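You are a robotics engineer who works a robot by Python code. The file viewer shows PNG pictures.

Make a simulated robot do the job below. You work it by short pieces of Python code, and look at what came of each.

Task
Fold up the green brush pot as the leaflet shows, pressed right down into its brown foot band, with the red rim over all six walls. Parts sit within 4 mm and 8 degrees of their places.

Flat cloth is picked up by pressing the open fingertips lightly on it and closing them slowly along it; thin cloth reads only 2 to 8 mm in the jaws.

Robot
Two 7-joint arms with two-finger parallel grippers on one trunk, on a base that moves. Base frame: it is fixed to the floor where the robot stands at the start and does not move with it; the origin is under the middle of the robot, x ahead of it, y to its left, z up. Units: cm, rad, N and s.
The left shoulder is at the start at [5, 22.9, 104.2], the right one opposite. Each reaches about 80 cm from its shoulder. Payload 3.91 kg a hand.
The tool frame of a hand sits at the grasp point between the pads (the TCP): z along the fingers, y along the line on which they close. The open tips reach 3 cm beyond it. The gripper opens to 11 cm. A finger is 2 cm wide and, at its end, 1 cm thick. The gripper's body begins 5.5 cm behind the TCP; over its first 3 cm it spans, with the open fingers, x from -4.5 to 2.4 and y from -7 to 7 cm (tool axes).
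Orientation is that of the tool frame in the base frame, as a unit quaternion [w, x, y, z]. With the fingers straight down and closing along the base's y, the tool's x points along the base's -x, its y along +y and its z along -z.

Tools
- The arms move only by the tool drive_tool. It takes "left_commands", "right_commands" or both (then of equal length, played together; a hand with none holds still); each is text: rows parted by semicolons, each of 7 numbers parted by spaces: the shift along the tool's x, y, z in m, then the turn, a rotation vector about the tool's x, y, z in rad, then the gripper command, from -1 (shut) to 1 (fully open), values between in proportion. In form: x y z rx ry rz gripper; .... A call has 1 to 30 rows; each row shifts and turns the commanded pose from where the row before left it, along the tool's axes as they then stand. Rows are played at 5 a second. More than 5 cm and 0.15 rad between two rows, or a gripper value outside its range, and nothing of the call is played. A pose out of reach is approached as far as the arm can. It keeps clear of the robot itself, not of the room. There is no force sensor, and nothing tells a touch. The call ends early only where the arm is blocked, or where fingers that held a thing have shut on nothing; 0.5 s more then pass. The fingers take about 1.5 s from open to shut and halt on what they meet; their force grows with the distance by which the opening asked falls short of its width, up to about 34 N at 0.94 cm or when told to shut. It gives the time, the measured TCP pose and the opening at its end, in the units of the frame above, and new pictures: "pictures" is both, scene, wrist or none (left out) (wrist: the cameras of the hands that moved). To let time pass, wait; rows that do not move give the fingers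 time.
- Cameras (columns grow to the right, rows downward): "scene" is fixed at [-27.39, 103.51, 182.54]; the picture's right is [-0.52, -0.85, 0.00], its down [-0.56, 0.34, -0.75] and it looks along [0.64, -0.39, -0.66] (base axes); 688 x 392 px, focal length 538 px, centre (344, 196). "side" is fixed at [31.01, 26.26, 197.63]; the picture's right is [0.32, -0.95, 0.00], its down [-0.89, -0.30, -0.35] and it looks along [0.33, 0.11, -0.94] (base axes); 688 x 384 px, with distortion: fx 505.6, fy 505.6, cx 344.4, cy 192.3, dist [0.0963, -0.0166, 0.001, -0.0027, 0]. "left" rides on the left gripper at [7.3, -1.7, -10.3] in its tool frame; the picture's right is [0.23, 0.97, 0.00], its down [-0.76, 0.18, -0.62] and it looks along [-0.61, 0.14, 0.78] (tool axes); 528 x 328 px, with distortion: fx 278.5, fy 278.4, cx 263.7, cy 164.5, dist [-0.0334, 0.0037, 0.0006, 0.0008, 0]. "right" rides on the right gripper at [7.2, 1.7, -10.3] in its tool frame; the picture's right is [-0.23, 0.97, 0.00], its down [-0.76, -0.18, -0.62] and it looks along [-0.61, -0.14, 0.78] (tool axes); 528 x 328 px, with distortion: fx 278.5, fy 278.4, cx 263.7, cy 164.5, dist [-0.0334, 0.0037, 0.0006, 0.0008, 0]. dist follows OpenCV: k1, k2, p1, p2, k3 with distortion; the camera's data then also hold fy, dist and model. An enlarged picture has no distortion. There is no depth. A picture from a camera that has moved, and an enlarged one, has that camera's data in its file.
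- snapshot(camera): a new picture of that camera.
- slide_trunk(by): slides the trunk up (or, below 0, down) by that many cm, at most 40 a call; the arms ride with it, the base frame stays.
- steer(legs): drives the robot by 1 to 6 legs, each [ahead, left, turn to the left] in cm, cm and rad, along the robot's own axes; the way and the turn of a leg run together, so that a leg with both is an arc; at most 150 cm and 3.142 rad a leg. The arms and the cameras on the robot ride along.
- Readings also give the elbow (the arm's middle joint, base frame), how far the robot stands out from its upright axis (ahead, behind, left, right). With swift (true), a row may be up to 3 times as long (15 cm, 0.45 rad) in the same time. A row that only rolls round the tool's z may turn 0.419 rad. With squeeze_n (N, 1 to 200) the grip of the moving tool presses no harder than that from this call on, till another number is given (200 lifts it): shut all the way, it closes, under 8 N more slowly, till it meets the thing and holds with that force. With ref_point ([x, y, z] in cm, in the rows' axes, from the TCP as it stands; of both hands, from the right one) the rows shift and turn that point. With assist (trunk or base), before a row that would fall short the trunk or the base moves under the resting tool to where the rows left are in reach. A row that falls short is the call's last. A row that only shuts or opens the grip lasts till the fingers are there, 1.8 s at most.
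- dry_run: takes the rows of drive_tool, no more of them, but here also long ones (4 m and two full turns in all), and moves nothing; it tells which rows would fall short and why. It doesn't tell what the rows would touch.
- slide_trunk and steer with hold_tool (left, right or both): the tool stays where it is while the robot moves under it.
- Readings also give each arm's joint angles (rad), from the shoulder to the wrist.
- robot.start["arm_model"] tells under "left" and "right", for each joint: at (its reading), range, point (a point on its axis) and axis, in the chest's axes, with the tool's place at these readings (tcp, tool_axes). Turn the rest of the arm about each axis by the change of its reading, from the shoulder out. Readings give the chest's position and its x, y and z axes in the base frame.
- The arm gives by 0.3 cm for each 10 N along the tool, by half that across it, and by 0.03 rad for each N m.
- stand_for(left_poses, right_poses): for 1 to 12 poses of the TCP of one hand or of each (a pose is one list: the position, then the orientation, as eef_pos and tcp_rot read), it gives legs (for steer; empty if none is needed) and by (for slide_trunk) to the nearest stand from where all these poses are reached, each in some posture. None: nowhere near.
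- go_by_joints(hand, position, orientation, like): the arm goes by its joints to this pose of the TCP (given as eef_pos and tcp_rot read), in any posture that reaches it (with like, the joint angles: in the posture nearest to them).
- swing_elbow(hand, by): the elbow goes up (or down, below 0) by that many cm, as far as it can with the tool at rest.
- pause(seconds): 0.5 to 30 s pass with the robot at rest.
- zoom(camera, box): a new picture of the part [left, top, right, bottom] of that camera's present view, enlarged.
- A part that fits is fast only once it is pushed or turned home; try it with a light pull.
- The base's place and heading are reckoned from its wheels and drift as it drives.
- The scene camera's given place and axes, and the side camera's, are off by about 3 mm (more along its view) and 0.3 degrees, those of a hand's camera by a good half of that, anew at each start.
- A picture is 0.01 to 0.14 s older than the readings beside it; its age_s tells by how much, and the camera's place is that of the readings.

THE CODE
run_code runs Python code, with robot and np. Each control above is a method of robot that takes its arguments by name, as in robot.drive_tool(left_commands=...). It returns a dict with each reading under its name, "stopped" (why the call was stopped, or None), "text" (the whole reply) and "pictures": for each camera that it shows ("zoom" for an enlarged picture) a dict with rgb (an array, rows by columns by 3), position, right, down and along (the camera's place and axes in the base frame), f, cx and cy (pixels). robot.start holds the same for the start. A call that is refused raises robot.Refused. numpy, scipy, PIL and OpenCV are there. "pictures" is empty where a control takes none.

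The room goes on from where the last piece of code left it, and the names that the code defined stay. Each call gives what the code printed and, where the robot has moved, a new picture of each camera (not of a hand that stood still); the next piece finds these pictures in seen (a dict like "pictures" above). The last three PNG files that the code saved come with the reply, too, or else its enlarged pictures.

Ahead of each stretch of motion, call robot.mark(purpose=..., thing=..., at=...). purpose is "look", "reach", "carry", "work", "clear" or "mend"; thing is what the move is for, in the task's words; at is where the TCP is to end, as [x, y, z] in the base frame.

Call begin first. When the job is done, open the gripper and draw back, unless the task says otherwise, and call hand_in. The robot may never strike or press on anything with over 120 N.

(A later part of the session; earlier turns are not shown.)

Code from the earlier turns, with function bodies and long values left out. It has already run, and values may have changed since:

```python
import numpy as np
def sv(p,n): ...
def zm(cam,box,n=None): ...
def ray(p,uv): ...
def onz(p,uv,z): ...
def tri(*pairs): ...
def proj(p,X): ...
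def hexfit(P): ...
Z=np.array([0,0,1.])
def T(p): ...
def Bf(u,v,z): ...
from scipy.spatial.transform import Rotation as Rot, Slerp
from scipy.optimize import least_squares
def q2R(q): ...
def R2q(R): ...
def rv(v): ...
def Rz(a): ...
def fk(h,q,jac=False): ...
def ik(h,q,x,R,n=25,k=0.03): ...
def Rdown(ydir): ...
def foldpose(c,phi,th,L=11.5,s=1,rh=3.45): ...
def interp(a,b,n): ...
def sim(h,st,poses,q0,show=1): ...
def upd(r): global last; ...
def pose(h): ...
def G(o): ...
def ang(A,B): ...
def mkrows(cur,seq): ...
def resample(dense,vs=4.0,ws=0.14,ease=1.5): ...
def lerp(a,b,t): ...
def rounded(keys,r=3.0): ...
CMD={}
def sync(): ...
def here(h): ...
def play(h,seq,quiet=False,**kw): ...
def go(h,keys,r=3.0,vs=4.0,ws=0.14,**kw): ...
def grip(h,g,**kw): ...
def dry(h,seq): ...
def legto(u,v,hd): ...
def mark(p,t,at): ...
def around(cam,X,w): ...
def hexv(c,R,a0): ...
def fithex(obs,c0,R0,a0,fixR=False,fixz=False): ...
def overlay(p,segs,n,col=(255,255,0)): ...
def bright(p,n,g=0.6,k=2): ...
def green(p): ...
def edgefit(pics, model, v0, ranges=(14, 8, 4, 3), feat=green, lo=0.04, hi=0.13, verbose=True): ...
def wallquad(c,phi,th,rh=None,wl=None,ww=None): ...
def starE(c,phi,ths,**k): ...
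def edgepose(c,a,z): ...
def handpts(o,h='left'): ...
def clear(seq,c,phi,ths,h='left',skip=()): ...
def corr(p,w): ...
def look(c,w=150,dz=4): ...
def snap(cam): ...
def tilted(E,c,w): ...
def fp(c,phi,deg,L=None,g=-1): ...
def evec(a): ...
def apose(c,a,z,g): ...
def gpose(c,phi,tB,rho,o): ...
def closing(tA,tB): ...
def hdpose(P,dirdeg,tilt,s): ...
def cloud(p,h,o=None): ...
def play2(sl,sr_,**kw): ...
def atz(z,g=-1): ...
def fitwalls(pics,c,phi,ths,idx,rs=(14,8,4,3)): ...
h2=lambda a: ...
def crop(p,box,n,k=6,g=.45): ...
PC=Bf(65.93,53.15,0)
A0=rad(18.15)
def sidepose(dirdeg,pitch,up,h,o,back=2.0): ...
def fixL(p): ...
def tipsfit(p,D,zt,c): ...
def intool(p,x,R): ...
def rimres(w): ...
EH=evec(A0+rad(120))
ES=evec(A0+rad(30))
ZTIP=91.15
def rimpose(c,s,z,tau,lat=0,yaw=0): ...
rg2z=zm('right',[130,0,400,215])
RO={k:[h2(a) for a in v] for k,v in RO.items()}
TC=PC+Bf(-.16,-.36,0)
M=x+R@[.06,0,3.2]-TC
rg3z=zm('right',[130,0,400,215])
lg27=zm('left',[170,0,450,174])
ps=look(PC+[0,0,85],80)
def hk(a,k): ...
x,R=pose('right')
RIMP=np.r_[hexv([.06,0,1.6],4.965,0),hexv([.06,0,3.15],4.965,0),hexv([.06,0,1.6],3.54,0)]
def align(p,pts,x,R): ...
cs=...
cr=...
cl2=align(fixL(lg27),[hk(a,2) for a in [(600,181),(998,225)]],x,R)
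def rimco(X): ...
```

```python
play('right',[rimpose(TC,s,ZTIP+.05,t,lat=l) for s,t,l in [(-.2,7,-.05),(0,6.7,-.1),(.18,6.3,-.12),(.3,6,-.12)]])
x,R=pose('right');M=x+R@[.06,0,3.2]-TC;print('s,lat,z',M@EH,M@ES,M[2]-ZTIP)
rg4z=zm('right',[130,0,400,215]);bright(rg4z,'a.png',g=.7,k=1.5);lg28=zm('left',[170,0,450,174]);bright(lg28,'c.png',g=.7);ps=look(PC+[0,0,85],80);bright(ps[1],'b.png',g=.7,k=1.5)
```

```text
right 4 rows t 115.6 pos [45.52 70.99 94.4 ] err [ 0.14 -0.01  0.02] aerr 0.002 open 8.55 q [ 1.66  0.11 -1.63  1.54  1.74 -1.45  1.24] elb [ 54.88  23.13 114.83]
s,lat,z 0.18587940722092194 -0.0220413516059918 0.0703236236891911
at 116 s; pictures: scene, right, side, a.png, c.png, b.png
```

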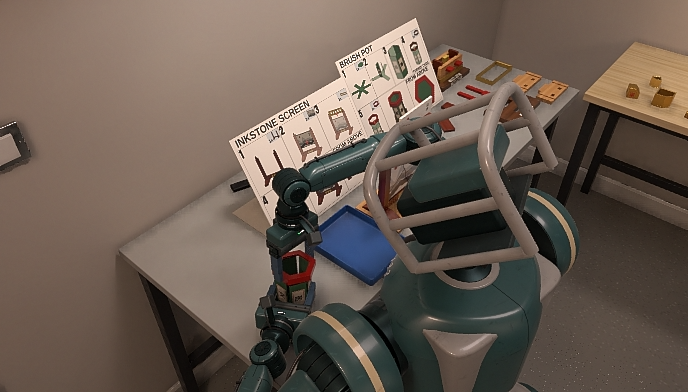

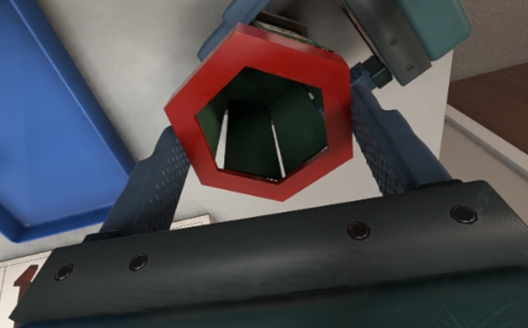

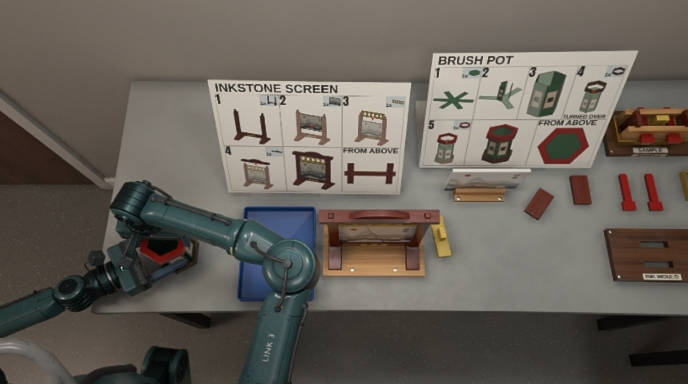

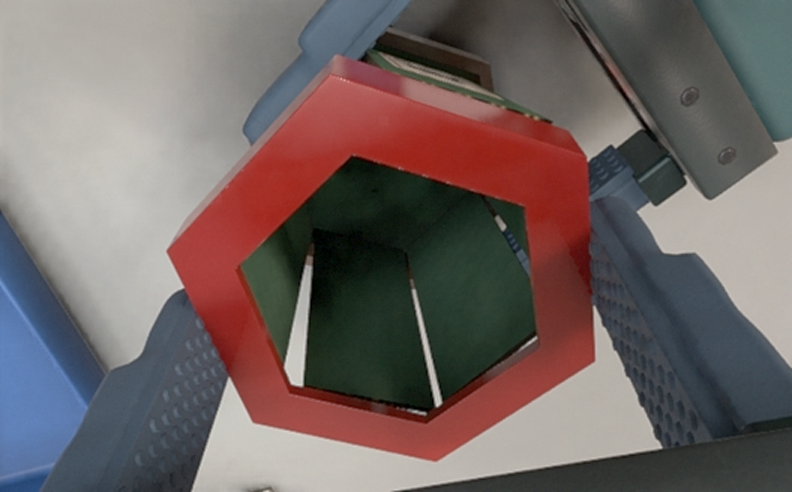

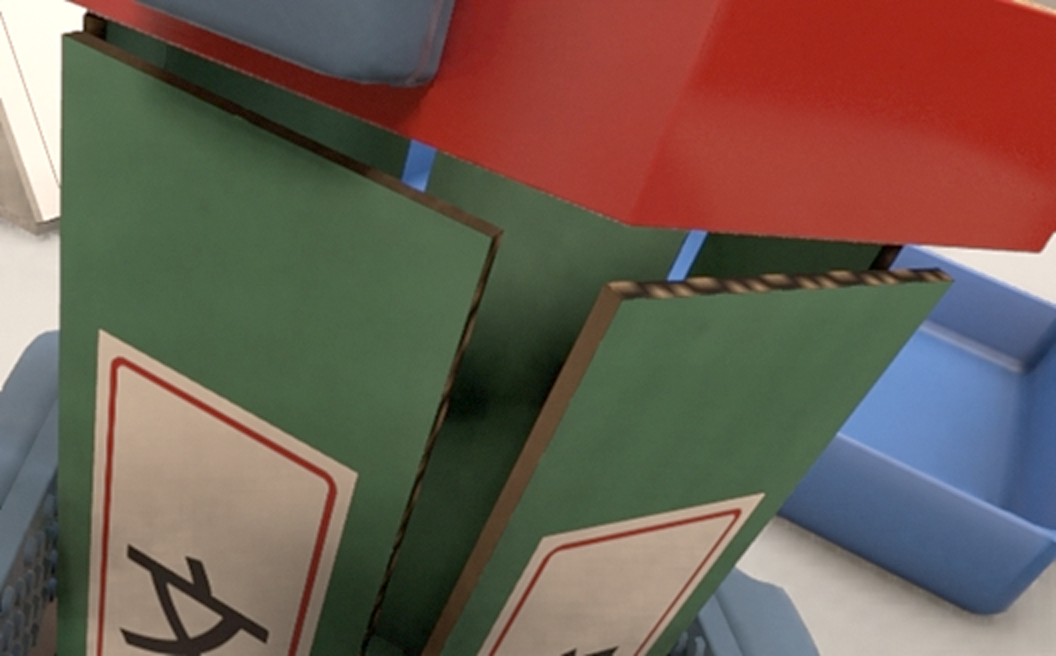

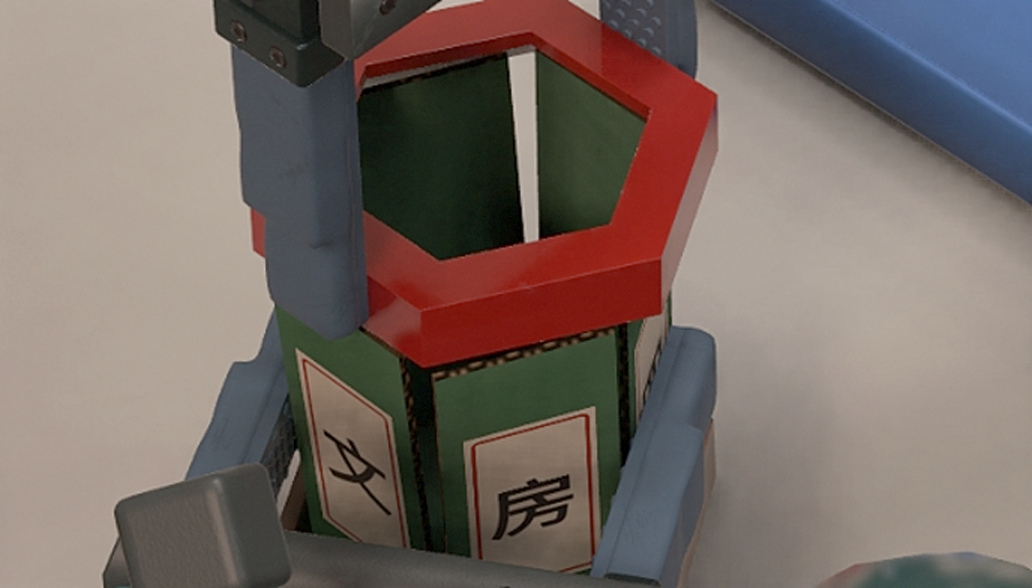

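```python
x,R=pose('right')
RIMR=[hk(a,1.5) for a in [(167,250),(331,75),(587,156),(594,361),(436,461),(253,422),(238,265),(353,155),(524,206)]]
cs=align(ps[1],[hk(a,1.5) for a in [(420,311),(661,259),(717,98),(422,367),(660,315),(438,261),(610,225),(649,111),(531,31)]],x,R)
cr=align(rg4z,RIMR,x,R)
cl2=align(fixL(lg28),[hk(a,2) for a in [(631,225),(1040,252)]],x,R)
for nm,pairs in [('150 near',[(cs,hk((434,380),1.5)),(cl2,hk((624,297),2))]),('150 b',[(cs,hk((615,334),1.5)),(cl2,hk((953,281),2))]),('90 near',[(cs,hk((401,357),1.5)),(cl2,hk((494,238),2))]),('330 far',[(cs,hk((508,54),1.5)),(cr,hk((304,388),1.5))])]:
    X,e_=tri(*pairs);print(nm,T(X),round(e_,3),rimco(X))
for a,b in [((597,272),(624,297)),((928,261),(953,281)),((503,227),(494,238)),((80,29),(63,35))]:
    X=onz(cl2,hk(b,2),91.26);print(T(onz(dict(lg27,position=cl2['position']),hk(a,2),91.26)),T(X),rimco(X))
```

```text
shift [ 0.05 -0.11  0.15] rms 0.80
shift [-0.02  0.07  0.18] rms 0.66
shift [ 0.12 -0.16  0.19] rms 0.35
150 near [63.13 57.06 91.3 ] 0.011 r 4.26, below mouth 0.47
150 b [61.22 53.8  91.26] 0.005 r 4.25, below mouth 0.30
90 near [64.09 57.05 91.27] 0.008 r 4.08, below mouth 0.45
330 far [68.09 49.82 91.43] 0.027 r 3.64, below mouth -0.56
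[63.41 56.79 91.26] [63.13 56.97 91.26] r 4.20, below mouth 0.50
[61.47 53.54 91.26] [61.22 53.77 91.26] r 4.24, below mouth 0.31
[64.15 56.78 91.26] [64.11 57.01 91.26] r 4.04, below mouth 0.46
[67.94 56.83 91.26] [67.89 57.07 91.26] r 4.14, below mouth 0.28
at 116 s; pictures: none, as the robot has not moved
```

```python
x,R=pose('right');RC=x+R@[.06,0,3.15]
xl,Rl_=pose('left');tipL=xl+3*Rl_[:,2]+.7*Rl_[:,0];s0_=(tipL-RC)@EH;l0=(tipL-RC)@ES;print('left tips s,lat',s0_,l0)
LB=CMD['left']
def lpose(s,dz,o,lat=0): return (LB[0]+(s-s0_)*EH+dz*Z+lat*ES,LB[1],G(o))
sl=[lpose(s0_,0,7.9),lpose(s0_,0,8.6),lpose(s0_+.2,0,8.9),lpose(0,.3,8.9,-l0*.3),lpose(1.5,.8,8.9,-l0*.6),lpose(3,1.2,8.5,-l0),lpose(4,1.5,7.5,-l0),lpose(4.2,1.5,6.5,-l0),lpose(4.2,1.5,5.5,-l0),lpose(4.15,1.5,4.5,-l0),lpose(4.0,1.5,3.5,-l0),lpose(3.8,1.5,3.5,-l0),lpose(3.55,1.5,3.5,-l0),lpose(3.35,1.5,3.5,-l0)]
mark('work','green brush pot',sl[-1][0])
play2(sl,[rimpose(TC,.3,ZTIP-.05,6.3,lat=-.12)])
x,R=pose('right');RC=x+R@[.06,0,3.15];xl,Rl_=pose('left');tipL=xl+3*Rl_[:,2]+.7*Rl_[:,0];print('left tips s,lat',(tipL-RC)@EH,(tipL-RC)@ES,'rim z',RC[2])
rg5z=zm('right',[130,0,400,215]);bright(rg5z,'a.png',g=.7,k=1.5);lg29=zm('left',[190,0,410,137]);bright(lg29,'c.png',g=.7);ps=look(PC+[0,0,85],80);bright(ps[1],'b.png',g=.7,k=1.5)
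```

```text
left tips s,lat -1.2800575478083862 0.3361859763283976
every row is in reach
left 14 rows t 119.5 pos [40.35 75.49 86.89] err [ 0.1  -0.16 -0.12] aerr 0.007 open 3.5 q [-0.16  0.97 -0.58  2.25  2.47  0.01  1.32] elb [ 37.08 100.33  93.65]
right 14 rows t 119.5 pos [45.61 70.98 94.24] err [ 0.22 -0.01 -0.04] aerr 0.001 open 8.55 q [ 1.65  0.11 -1.63  1.54  1.74 -1.45  1.23] elb [ 55.04  23.27 114.33]
left tips s,lat 3.4931685646313944 -0.07716930873495437 rim z 91.11268681128615
at 120 s; pictures: scene, left, side, a.png, c.png, b.png
```

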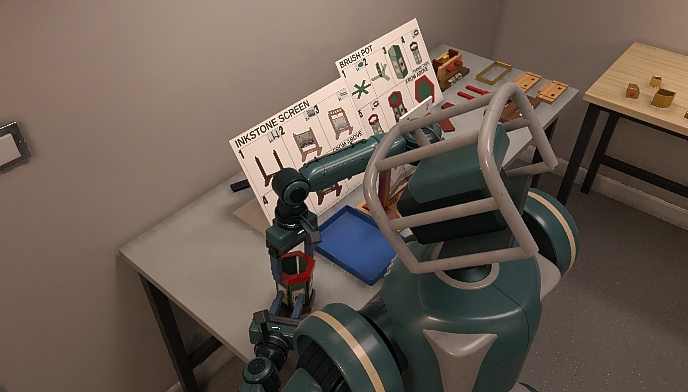

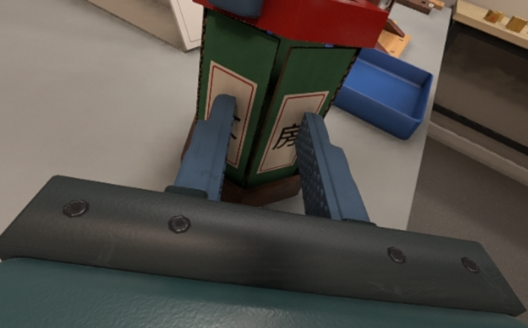

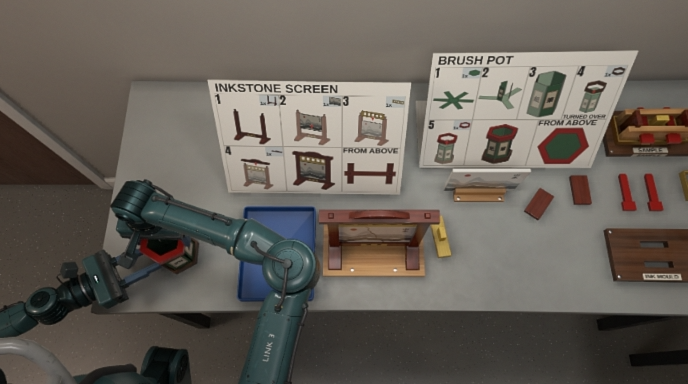

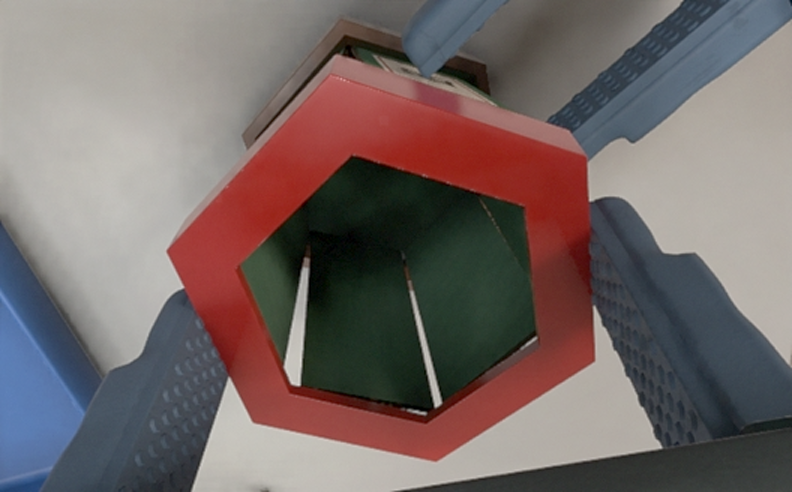

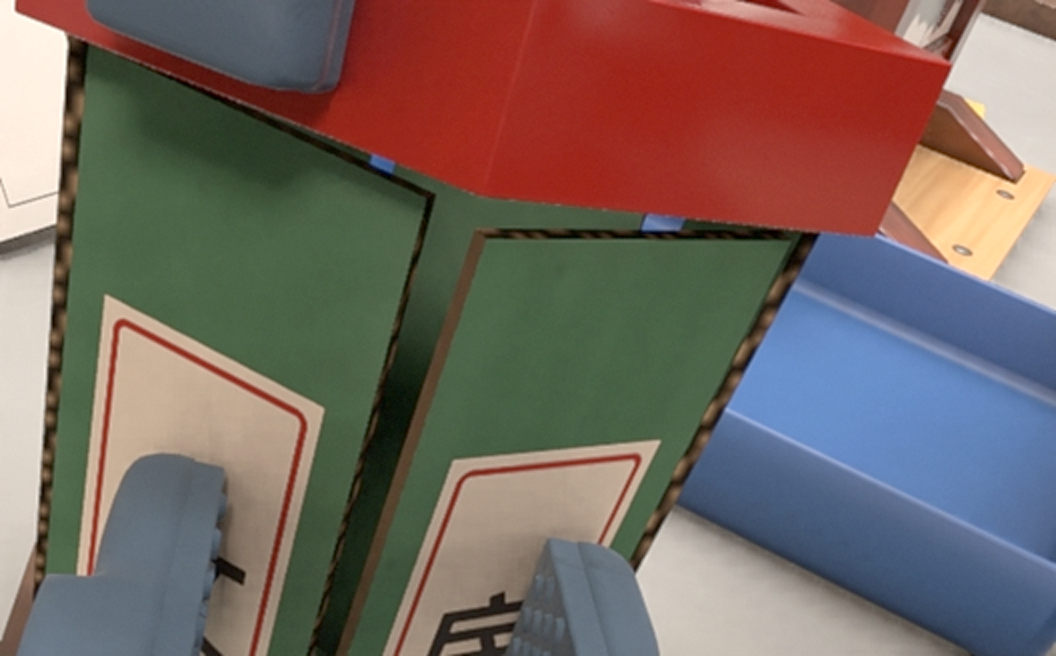

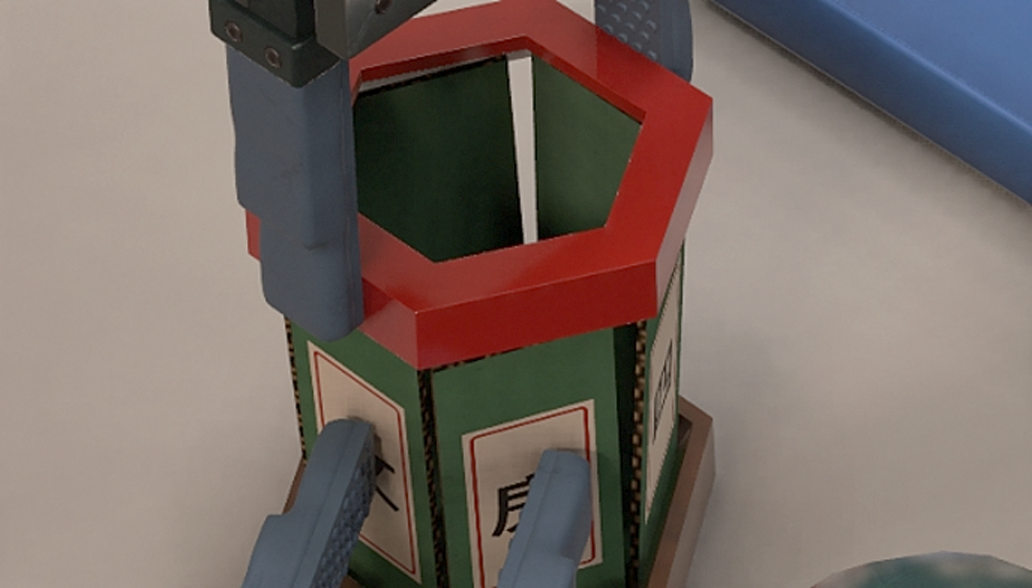

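```python
x,R=pose('right')
cs=align(ps[1],[hk(a,1.5) for a in [(415,313),(656,261),(712,100),(417,370),(655,317),(434,263),(605,227),(644,114),(526,35)]],x,R)
cr=align(rg5z,RIMR,x,R)
cl2=align(fixL(lg29),[hk(a,2) for a in [(482,197),(876,235),(950,65),(16,12)]],x,R)
X,e_=tri((cs,hk((431,374),1.5)),(cl2,hk((485,240),2)));print(T(X),e_,rimco(X))
for b in [(485,240),(788,241),(426,197),(88,45)]:
    Y=onz(cl2,hk(b,2),X[2]);print(T(Y),rimco(Y))
vb=fithex([(cr,[hk(a,1.5) for a in [(243,149),(346,35),(488,65)]])],PC+[0,0,82.1],4.965,A0,True,True);print('band s,lat',(np.r_[vb[:2],0]-RC)@EH,(np.r_[vb[:2],0]-RC)@ES,T(RC))
```

```text
shift [ 0.06 -0.2   0.11] rms 0.67
shift [-0.04  0.04  0.09] rms 0.69
shift [ 0.07 -0.26  0.19] rms 0.68
[63.3  56.88 91.21] 0.0012582904720653825 r 4.09, below mouth 0.41
[63.3  56.88 91.21] r 4.09, below mouth 0.41
[61.43 53.62 91.21] r 4.05, below mouth 0.20
[64.07 56.57 91.21] r 3.63, below mouth 0.34
[67.77 56.71 91.21] r 3.82, below mouth 0.15
c [45.61 71.68 82.16] T [66.18 53.27 82.16] R 4.965 AF 8.600 vertex 21.34 rms 2.46
band s,lat 0.09149594920280955 0.5707500404325507 [65.73 52.91 91.11]
at 120 s; pictures: none, as the robot has not moved
```

```python
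play('left',[lpose(3.25,1.5,3.5,-l0+.15),lpose(3.12,1.5,3.5,-l0+.3)])
xl,Rl_=pose('left');tipL=xl+3*Rl_[:,2]+.7*Rl_[:,0];print('left tips s,lat',(tipL-RC)@EH,(tipL-RC)@ES)
lg30=zm('left',[190,0,410,137]);bright(lg30,'c.png',g=.7);ps=look(PC+[0,0,85],80);bright(ps[1],'b.png',g=.7,k=1.5);bright(ps[0],'a.png',g=.7,k=1.5)
```

```text
left 2 rows t 120.6 pos [40.61 75.65 87.04] err [-0.02 -0.07  0.03] aerr 0.005 open 3.49 q [-0.14  0.97 -0.58  2.24  2.47  0.01  1.32] elb [ 37.81 100.08  93.64]
left tips s,lat 3.4054862877903997 0.20951107641785738
at 121 s; pictures: scene, left, side, c.png, b.png, a.png
```

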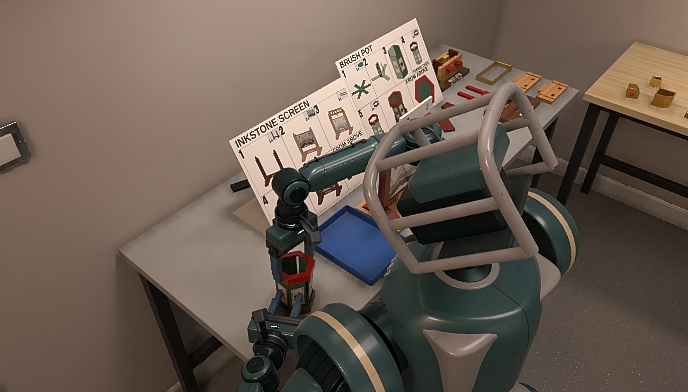

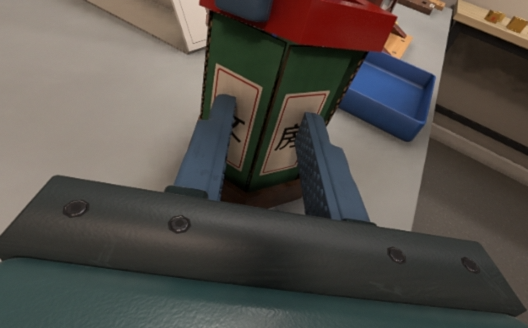

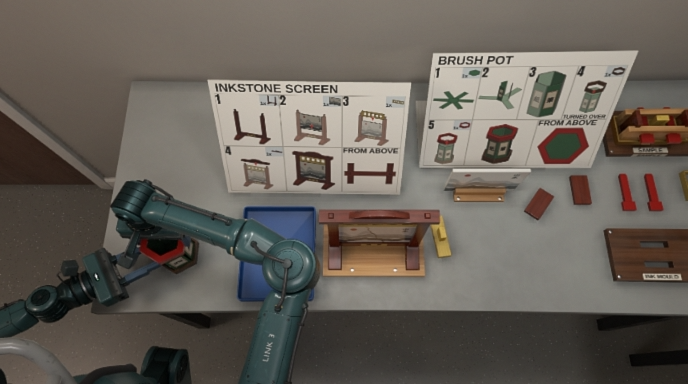

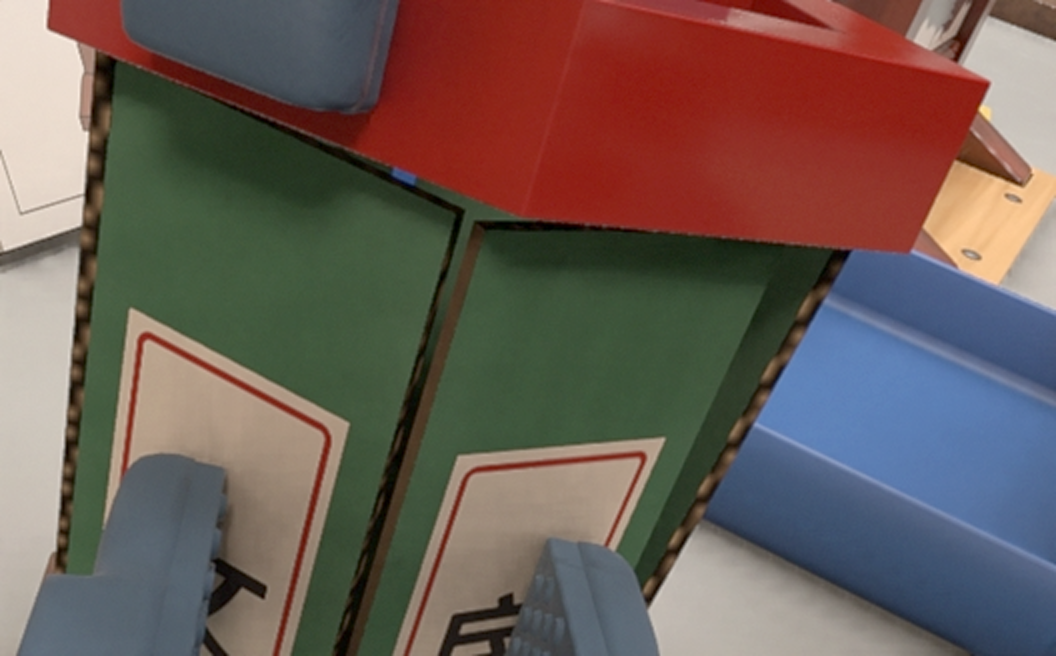

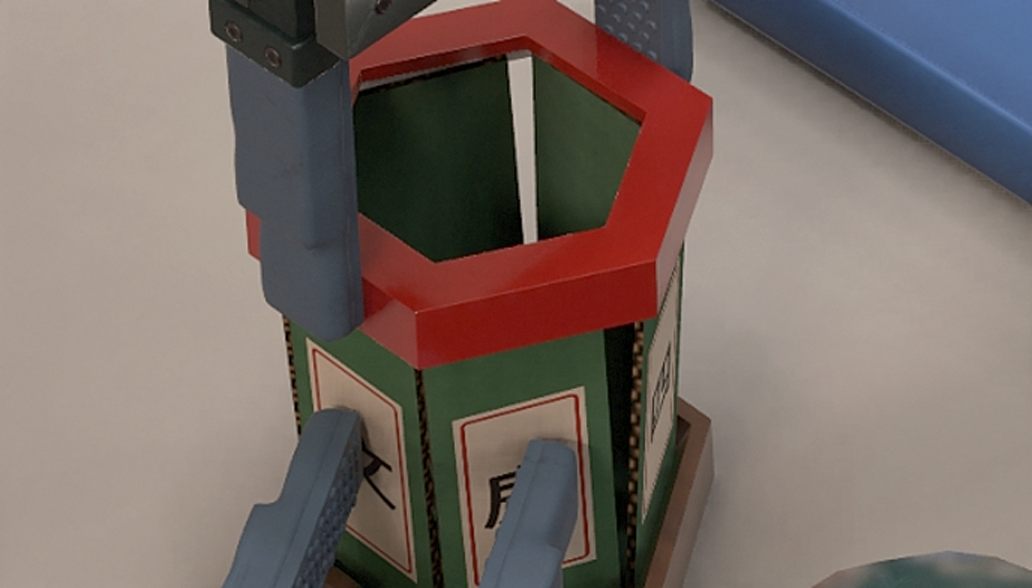

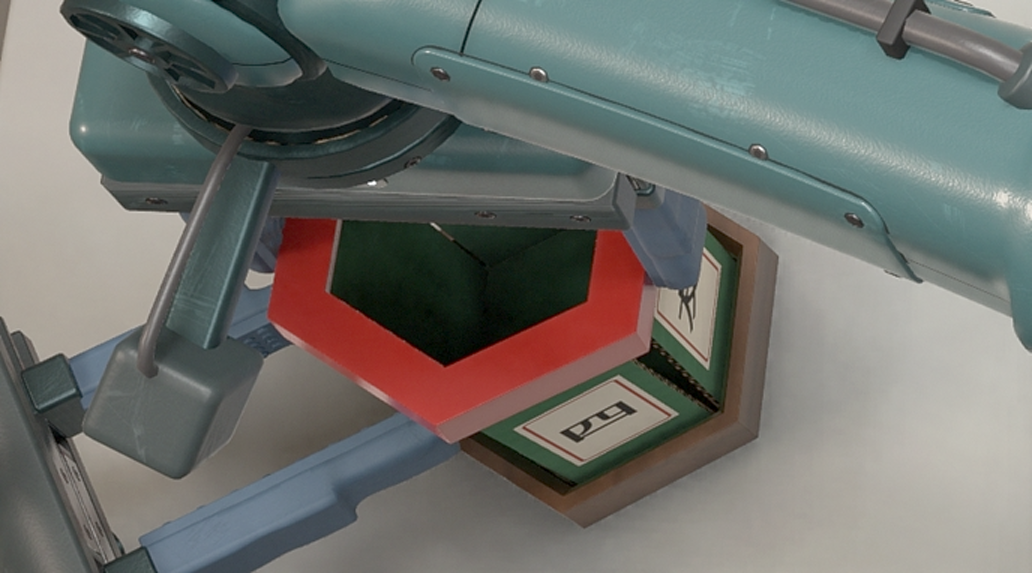

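```python
mark('work','red rim',rimpose(TC,.25,ZTIP-1.3,0)[0])
play('right',[rimpose(TC,.3,ZTIP+z,t,lat=l,yaw=y) for z,t,l,y in [(-.12,5.3,-.1,.1),(-.25,3.8,-.06,.3),(-.38,2.3,-.02,.5),(-.5,1,.02,.6),(-.6,0,.05,.7)]])
rg6z=zm('right',[130,0,400,215]);bright(rg6z,'a.png',g=.7,k=1.5);lg31=zm('left',[190,0,410,137]);bright(lg31,'c.png',g=.7,k=1.5);ps=look(PC+[0,0,83],90);bright(ps[1],'b.png',g=.7,k=1.5)
```

```text
right 5 rows t 122.0 pos [45.26 71.35 93.89] err [0.02 0.   0.14] aerr 0.009 open 8.55 q [ 1.68  0.06 -1.67  1.54  1.69 -1.48  1.28] elb [ 55.56  24.56 115.59]
at 122 s; pictures: scene, right, side, a.png, c.png, b.png
```

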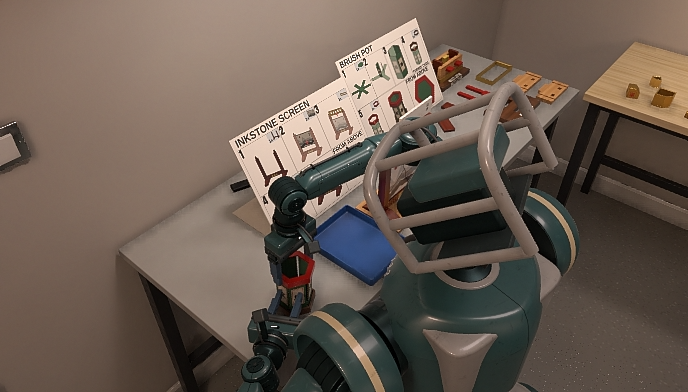

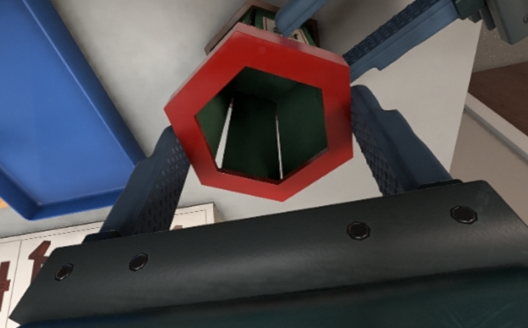

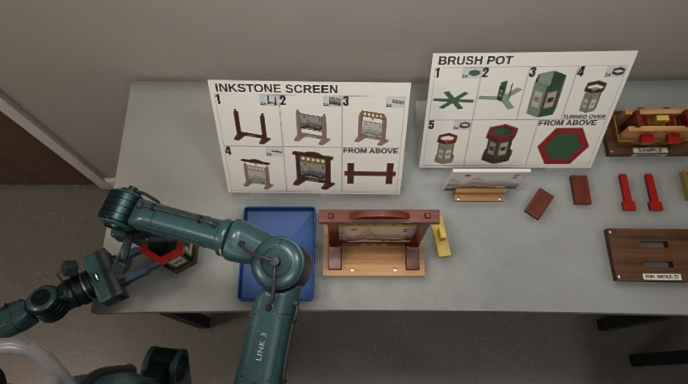

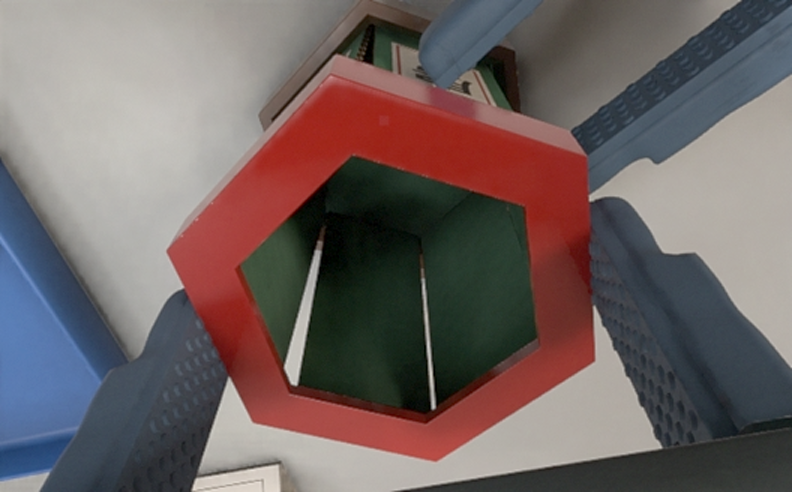

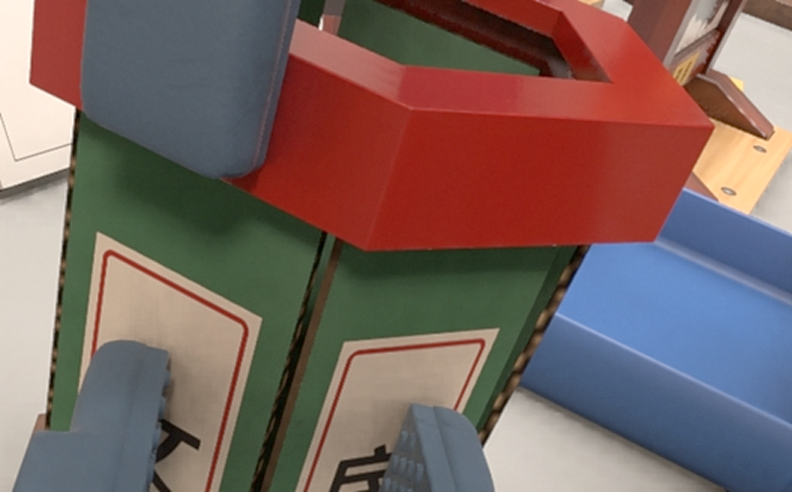

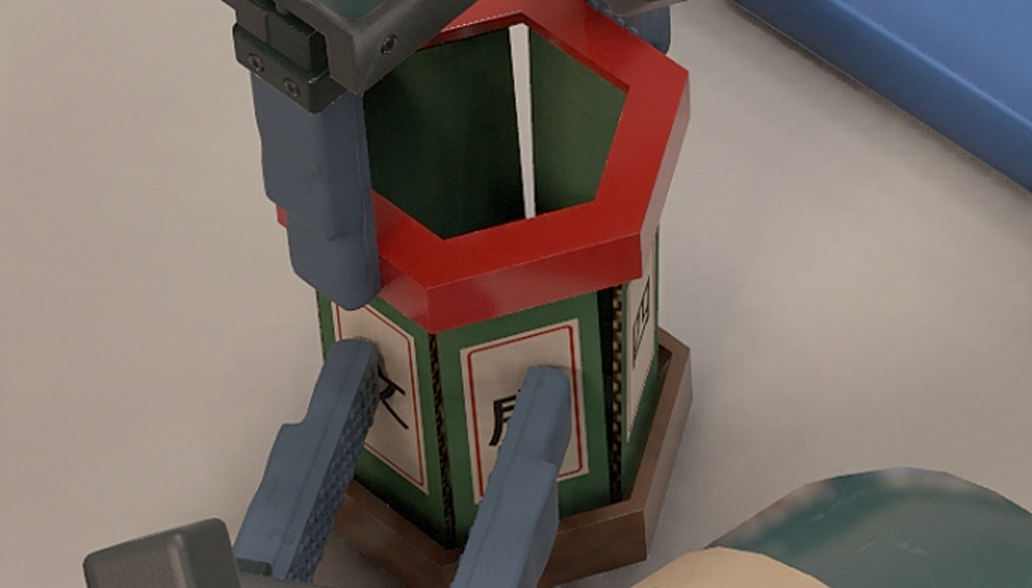

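```python
pl=lpose(9.5,3.2,3.5,-l0+.3)
mark('clear','green brush pot',pl[0])
go('left',[lpose(4.5,1.5,3.5,-l0+.3),pl],r=.8,vs=1.8)
x,R=pose('right');RC=x+R@[.06,0,3.15]
rg7z=zm('right',[180,0,340,99]);bright(rg7z,'a.png',g=.6,k=2);ps=look(PC+[0,0,82],100);bright(ps[1],'b.png',g=.6,k=1.5);bright(ps[0],'c.png',g=.6,k=1.5)
print(T(RC),np.degrees(T(Rot.from_matrix(R@Rdown(A0+np.pi/2).T).as_rotvec())))
```

```text
left 6 rows t 123.7 pos [35.92 79.96 88.53] err [ 0.05 -0.01 -0.18] aerr 0.008 open 3.5 q [-0.63  0.96 -0.09  2.33  2.41 -0.2   1.36] elb [ 29.87 101.99  96.39]
[65.67 53.13 90.58] [ 0.07 -0.25  0.96]
at 124 s; pictures: scene, left, side, a.png, b.png, c.png
```

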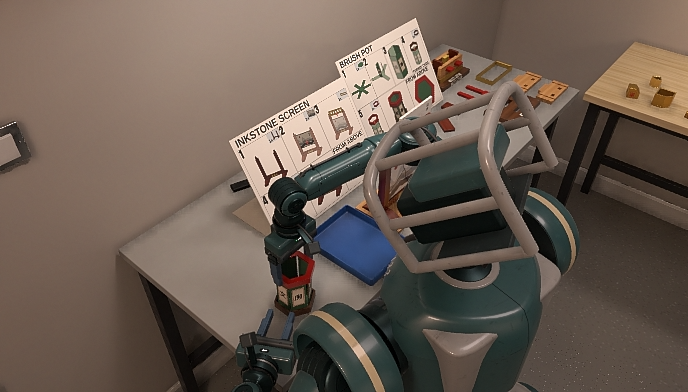

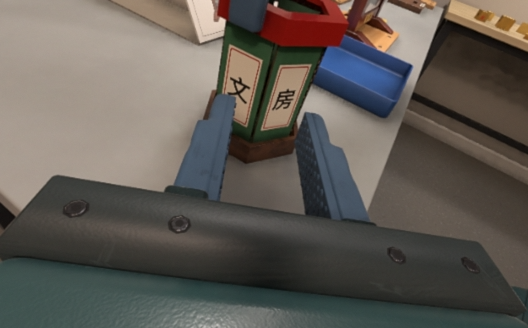

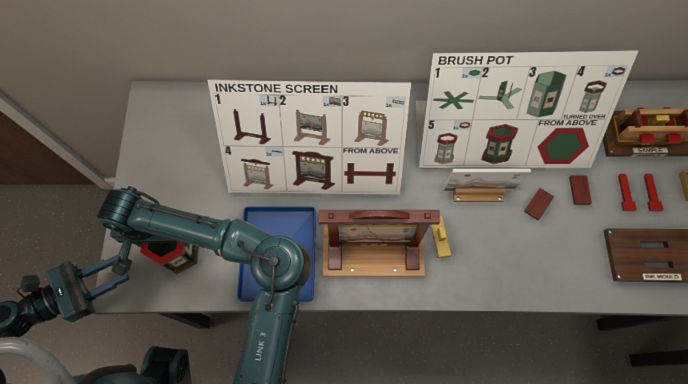

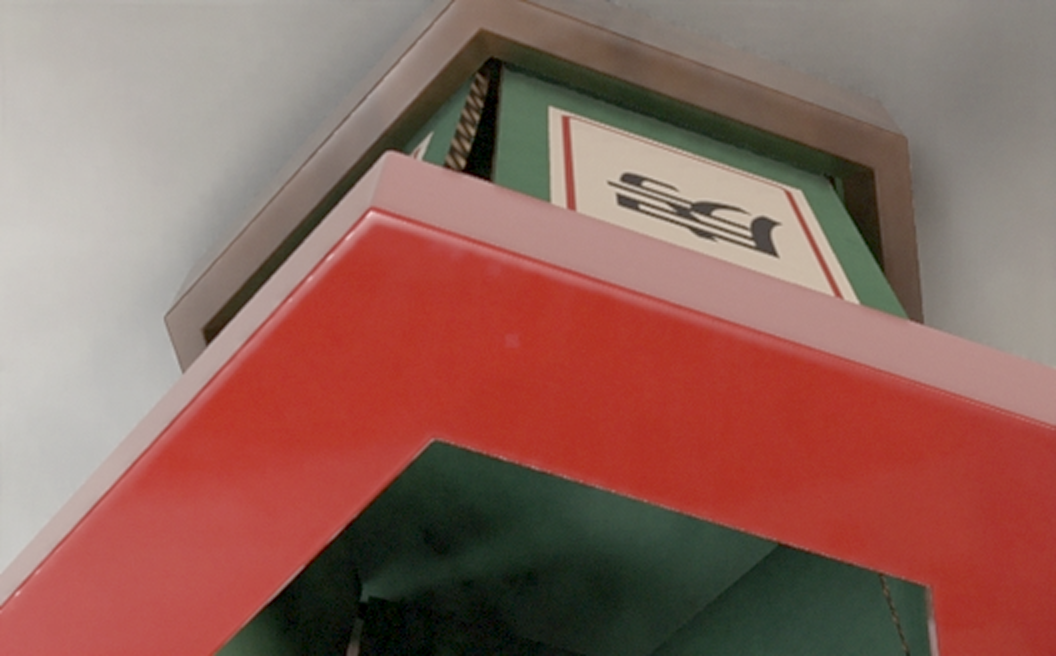

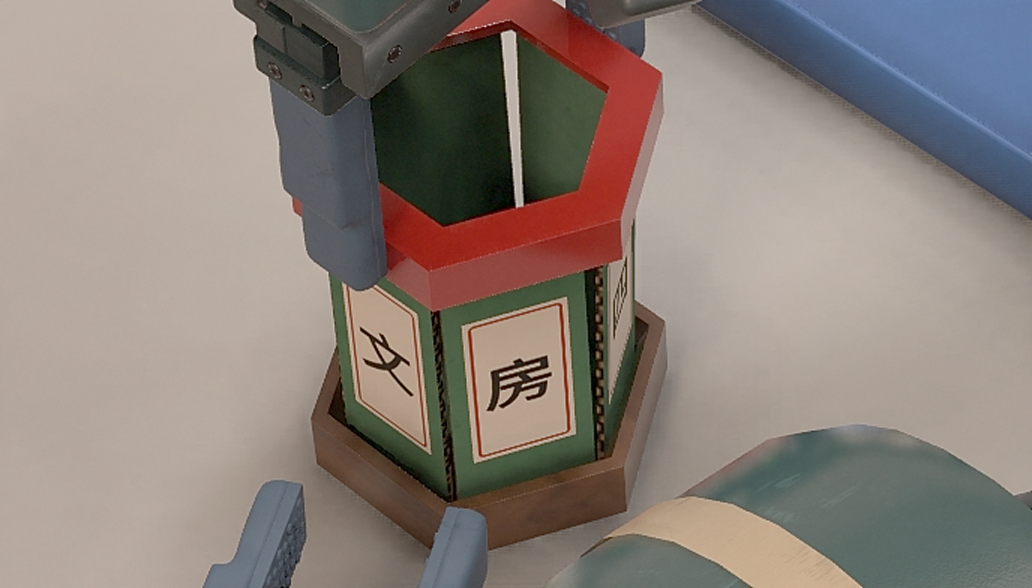

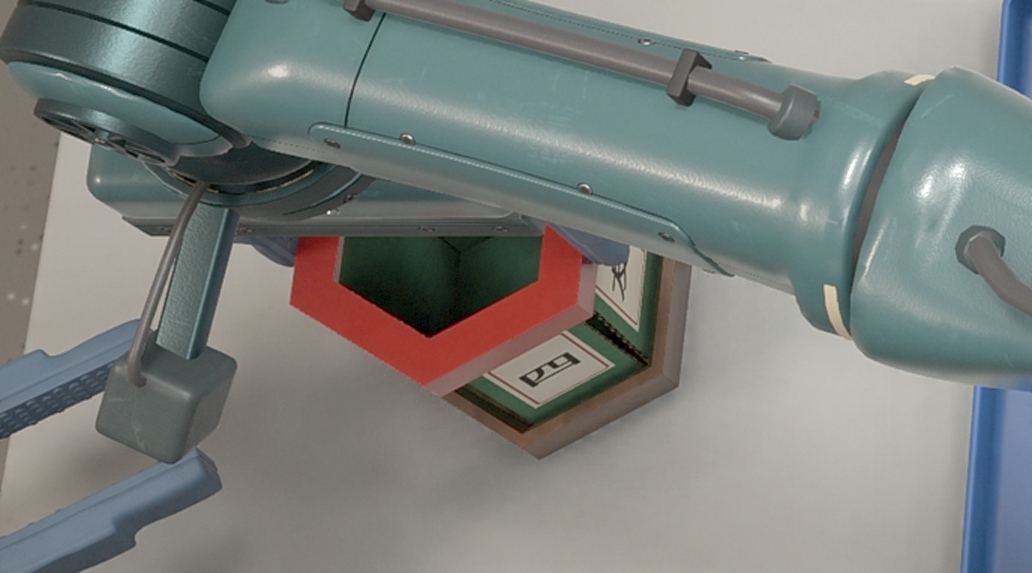

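```python
fithex([(rg7z,[hk(a,2) for a in [(163,319),(907,137)]])],PC+[0,0,82.1],4.965,A0,True,True)
fithex([(rg7z,[hk(a,2) for a in [(202,329),(481,27),(874,168)]])],PC+[0,0,82.1],4.47,A0,True,True)
fithex([(ps[1],[hk(a,1.5) for a in [(311,420),(624,467),(665,321)]])],PC+[0,0,82.1],4.965,A0,True,True)
fithex([(ps[1],[hk(a,1.5) for a in [(429,270),(620,221),(662,73)]])],PC+[0,0,92.15],4.965,A0,True,True)
fithex([(ps[0],[hk(a,1.5) for a in [(523,447),(663,376)]])],PC+[0,0,82.1],4.965,A0,True,True)
fithex([(ps[0],[hk(a,1.5) for a in [(289,303),(427,386),(579,305)]])],PC+[0,0,92.15],4.965,A0,True,True);
```

```text
c [45.42 71.48 82.1 ] T [65.94 53.14 82.1 ] R 4.965 AF 8.600 vertex 18.68 rms 0.80
c [45.37 71.46 82.09] T [65.89 53.14 82.09] R 4.470 AF 7.742 vertex 18.51 rms 1.58
c [45.19 71.67 81.88] T [65.78 53.4  81.88] R 4.965 AF 8.600 vertex 18.88 rms 0.20
c [45.14 71.44 92.15] T [65.66 53.2  92.15] R 4.965 AF 8.600 vertex 18.75 rms 0.58
c [45.29 71.57 82.33] T [65.84 53.27 82.33] R 4.965 AF 8.600 vertex 17.42 rms 0.78
c [45.17 71.33 92.15] T [65.65 53.08 92.15] R 4.965 AF 8.600 vertex 18.93 rms 0.91
at 124 s; pictures: none, as the robot has not moved
```

```python
x0,R0=CMD['right'];dxy=Bf(.18,.1,0)
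def rz_(z,k=1,g=-1): return (np.r_[x0[:2],z]+k*dxy,R0,g)
mark('work','red rim',rz_(93.1)[0])
play('right',[rz_(93.6,.4),rz_(93.4,.8),rz_(93.2),rz_(93.0),rz_(92.8),rz_(92.6)])
play('right',[rz_(92.4),rz_(92.2)])
rg8z=zm('right',[130,0,400,215]);bright(rg8z,'a.png',g=.7,k=1.5);lg32=zm('left',[160,0,400,180]);bright(lg32,'c.png',g=.7,k=1.5);ps=look(PC+[0,0,82],100);bright(ps[1],'b.png',g=.7,k=1.5)
```

```text
right 6 rows t 125.2 pos [45.46 71.53 93.15] err [0.08 0.03 0.55] aerr 0.005 open 8.55 q [ 1.67  0.04 -1.68  1.52  1.67 -1.47  1.27] elb [ 55.38  25.24 115.02]
right 2 rows t 125.8 pos [45.47 71.54 93.13] err [0.09 0.04 0.93] aerr 0.009 open 8.55 q [ 1.67  0.04 -1.68  1.53  1.67 -1.47  1.27] elb [ 55.34  25.49 114.72]
at 126 s; pictures: scene, right, side, a.png, c.png, b.png
```

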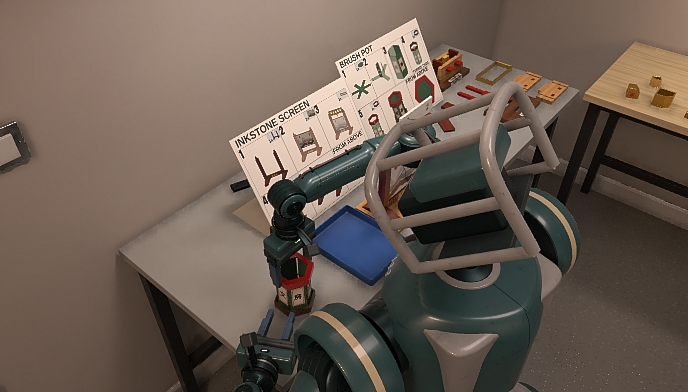

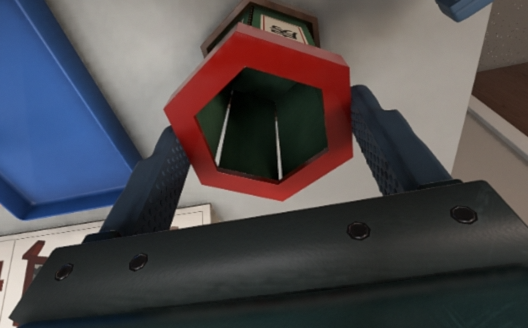

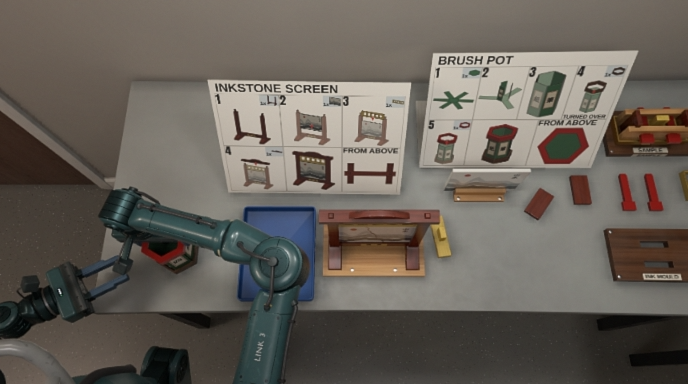

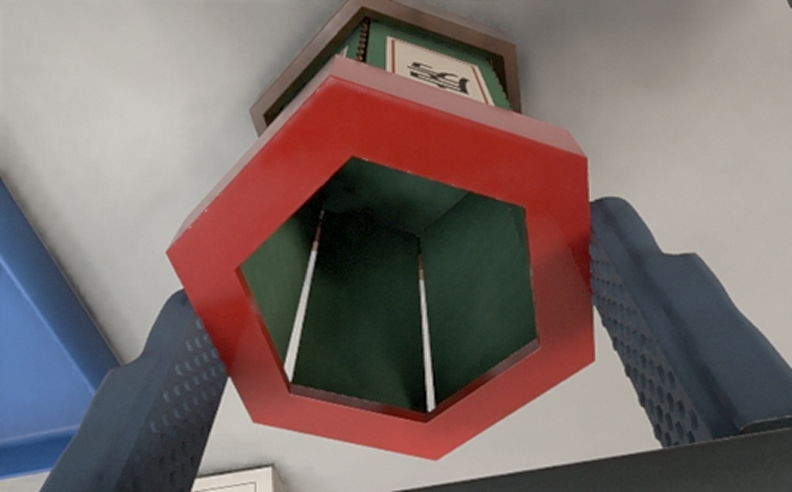

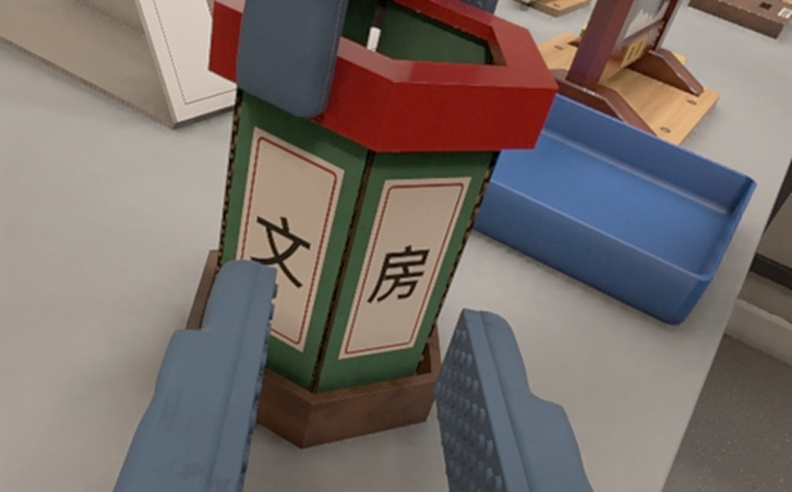

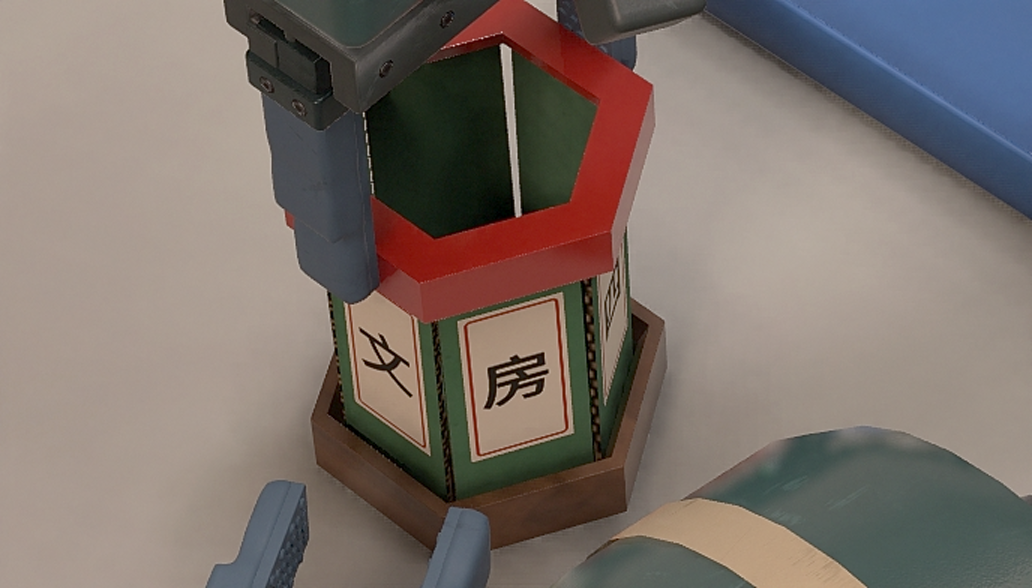

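```python
play('right',[rz_(92.6),rz_(93.1),rz_(93.5),rz_(93.7)])
rg9z=zm('right',[130,0,400,215]);bright(rg9z,'a.png',g=.7,k=1.5);lg33=zm('left',[160,0,400,180]);bright(lg33,'c.png',g=.7,k=1.5);ps=look(PC+[0,0,82],100);bright(ps[1],'b.png',g=.7,k=1.5)
```

```text
right 4 rows t 126.9 pos [45.42 71.42 93.73] err [ 0.04 -0.08  0.03] aerr 0.008 open 8.55 q [ 1.68  0.05 -1.67  1.53  1.67 -1.48  1.27] elb [ 55.29  25.14 115.25]
at 127 s; pictures: scene, right, side, a.png, c.png, b.png
```

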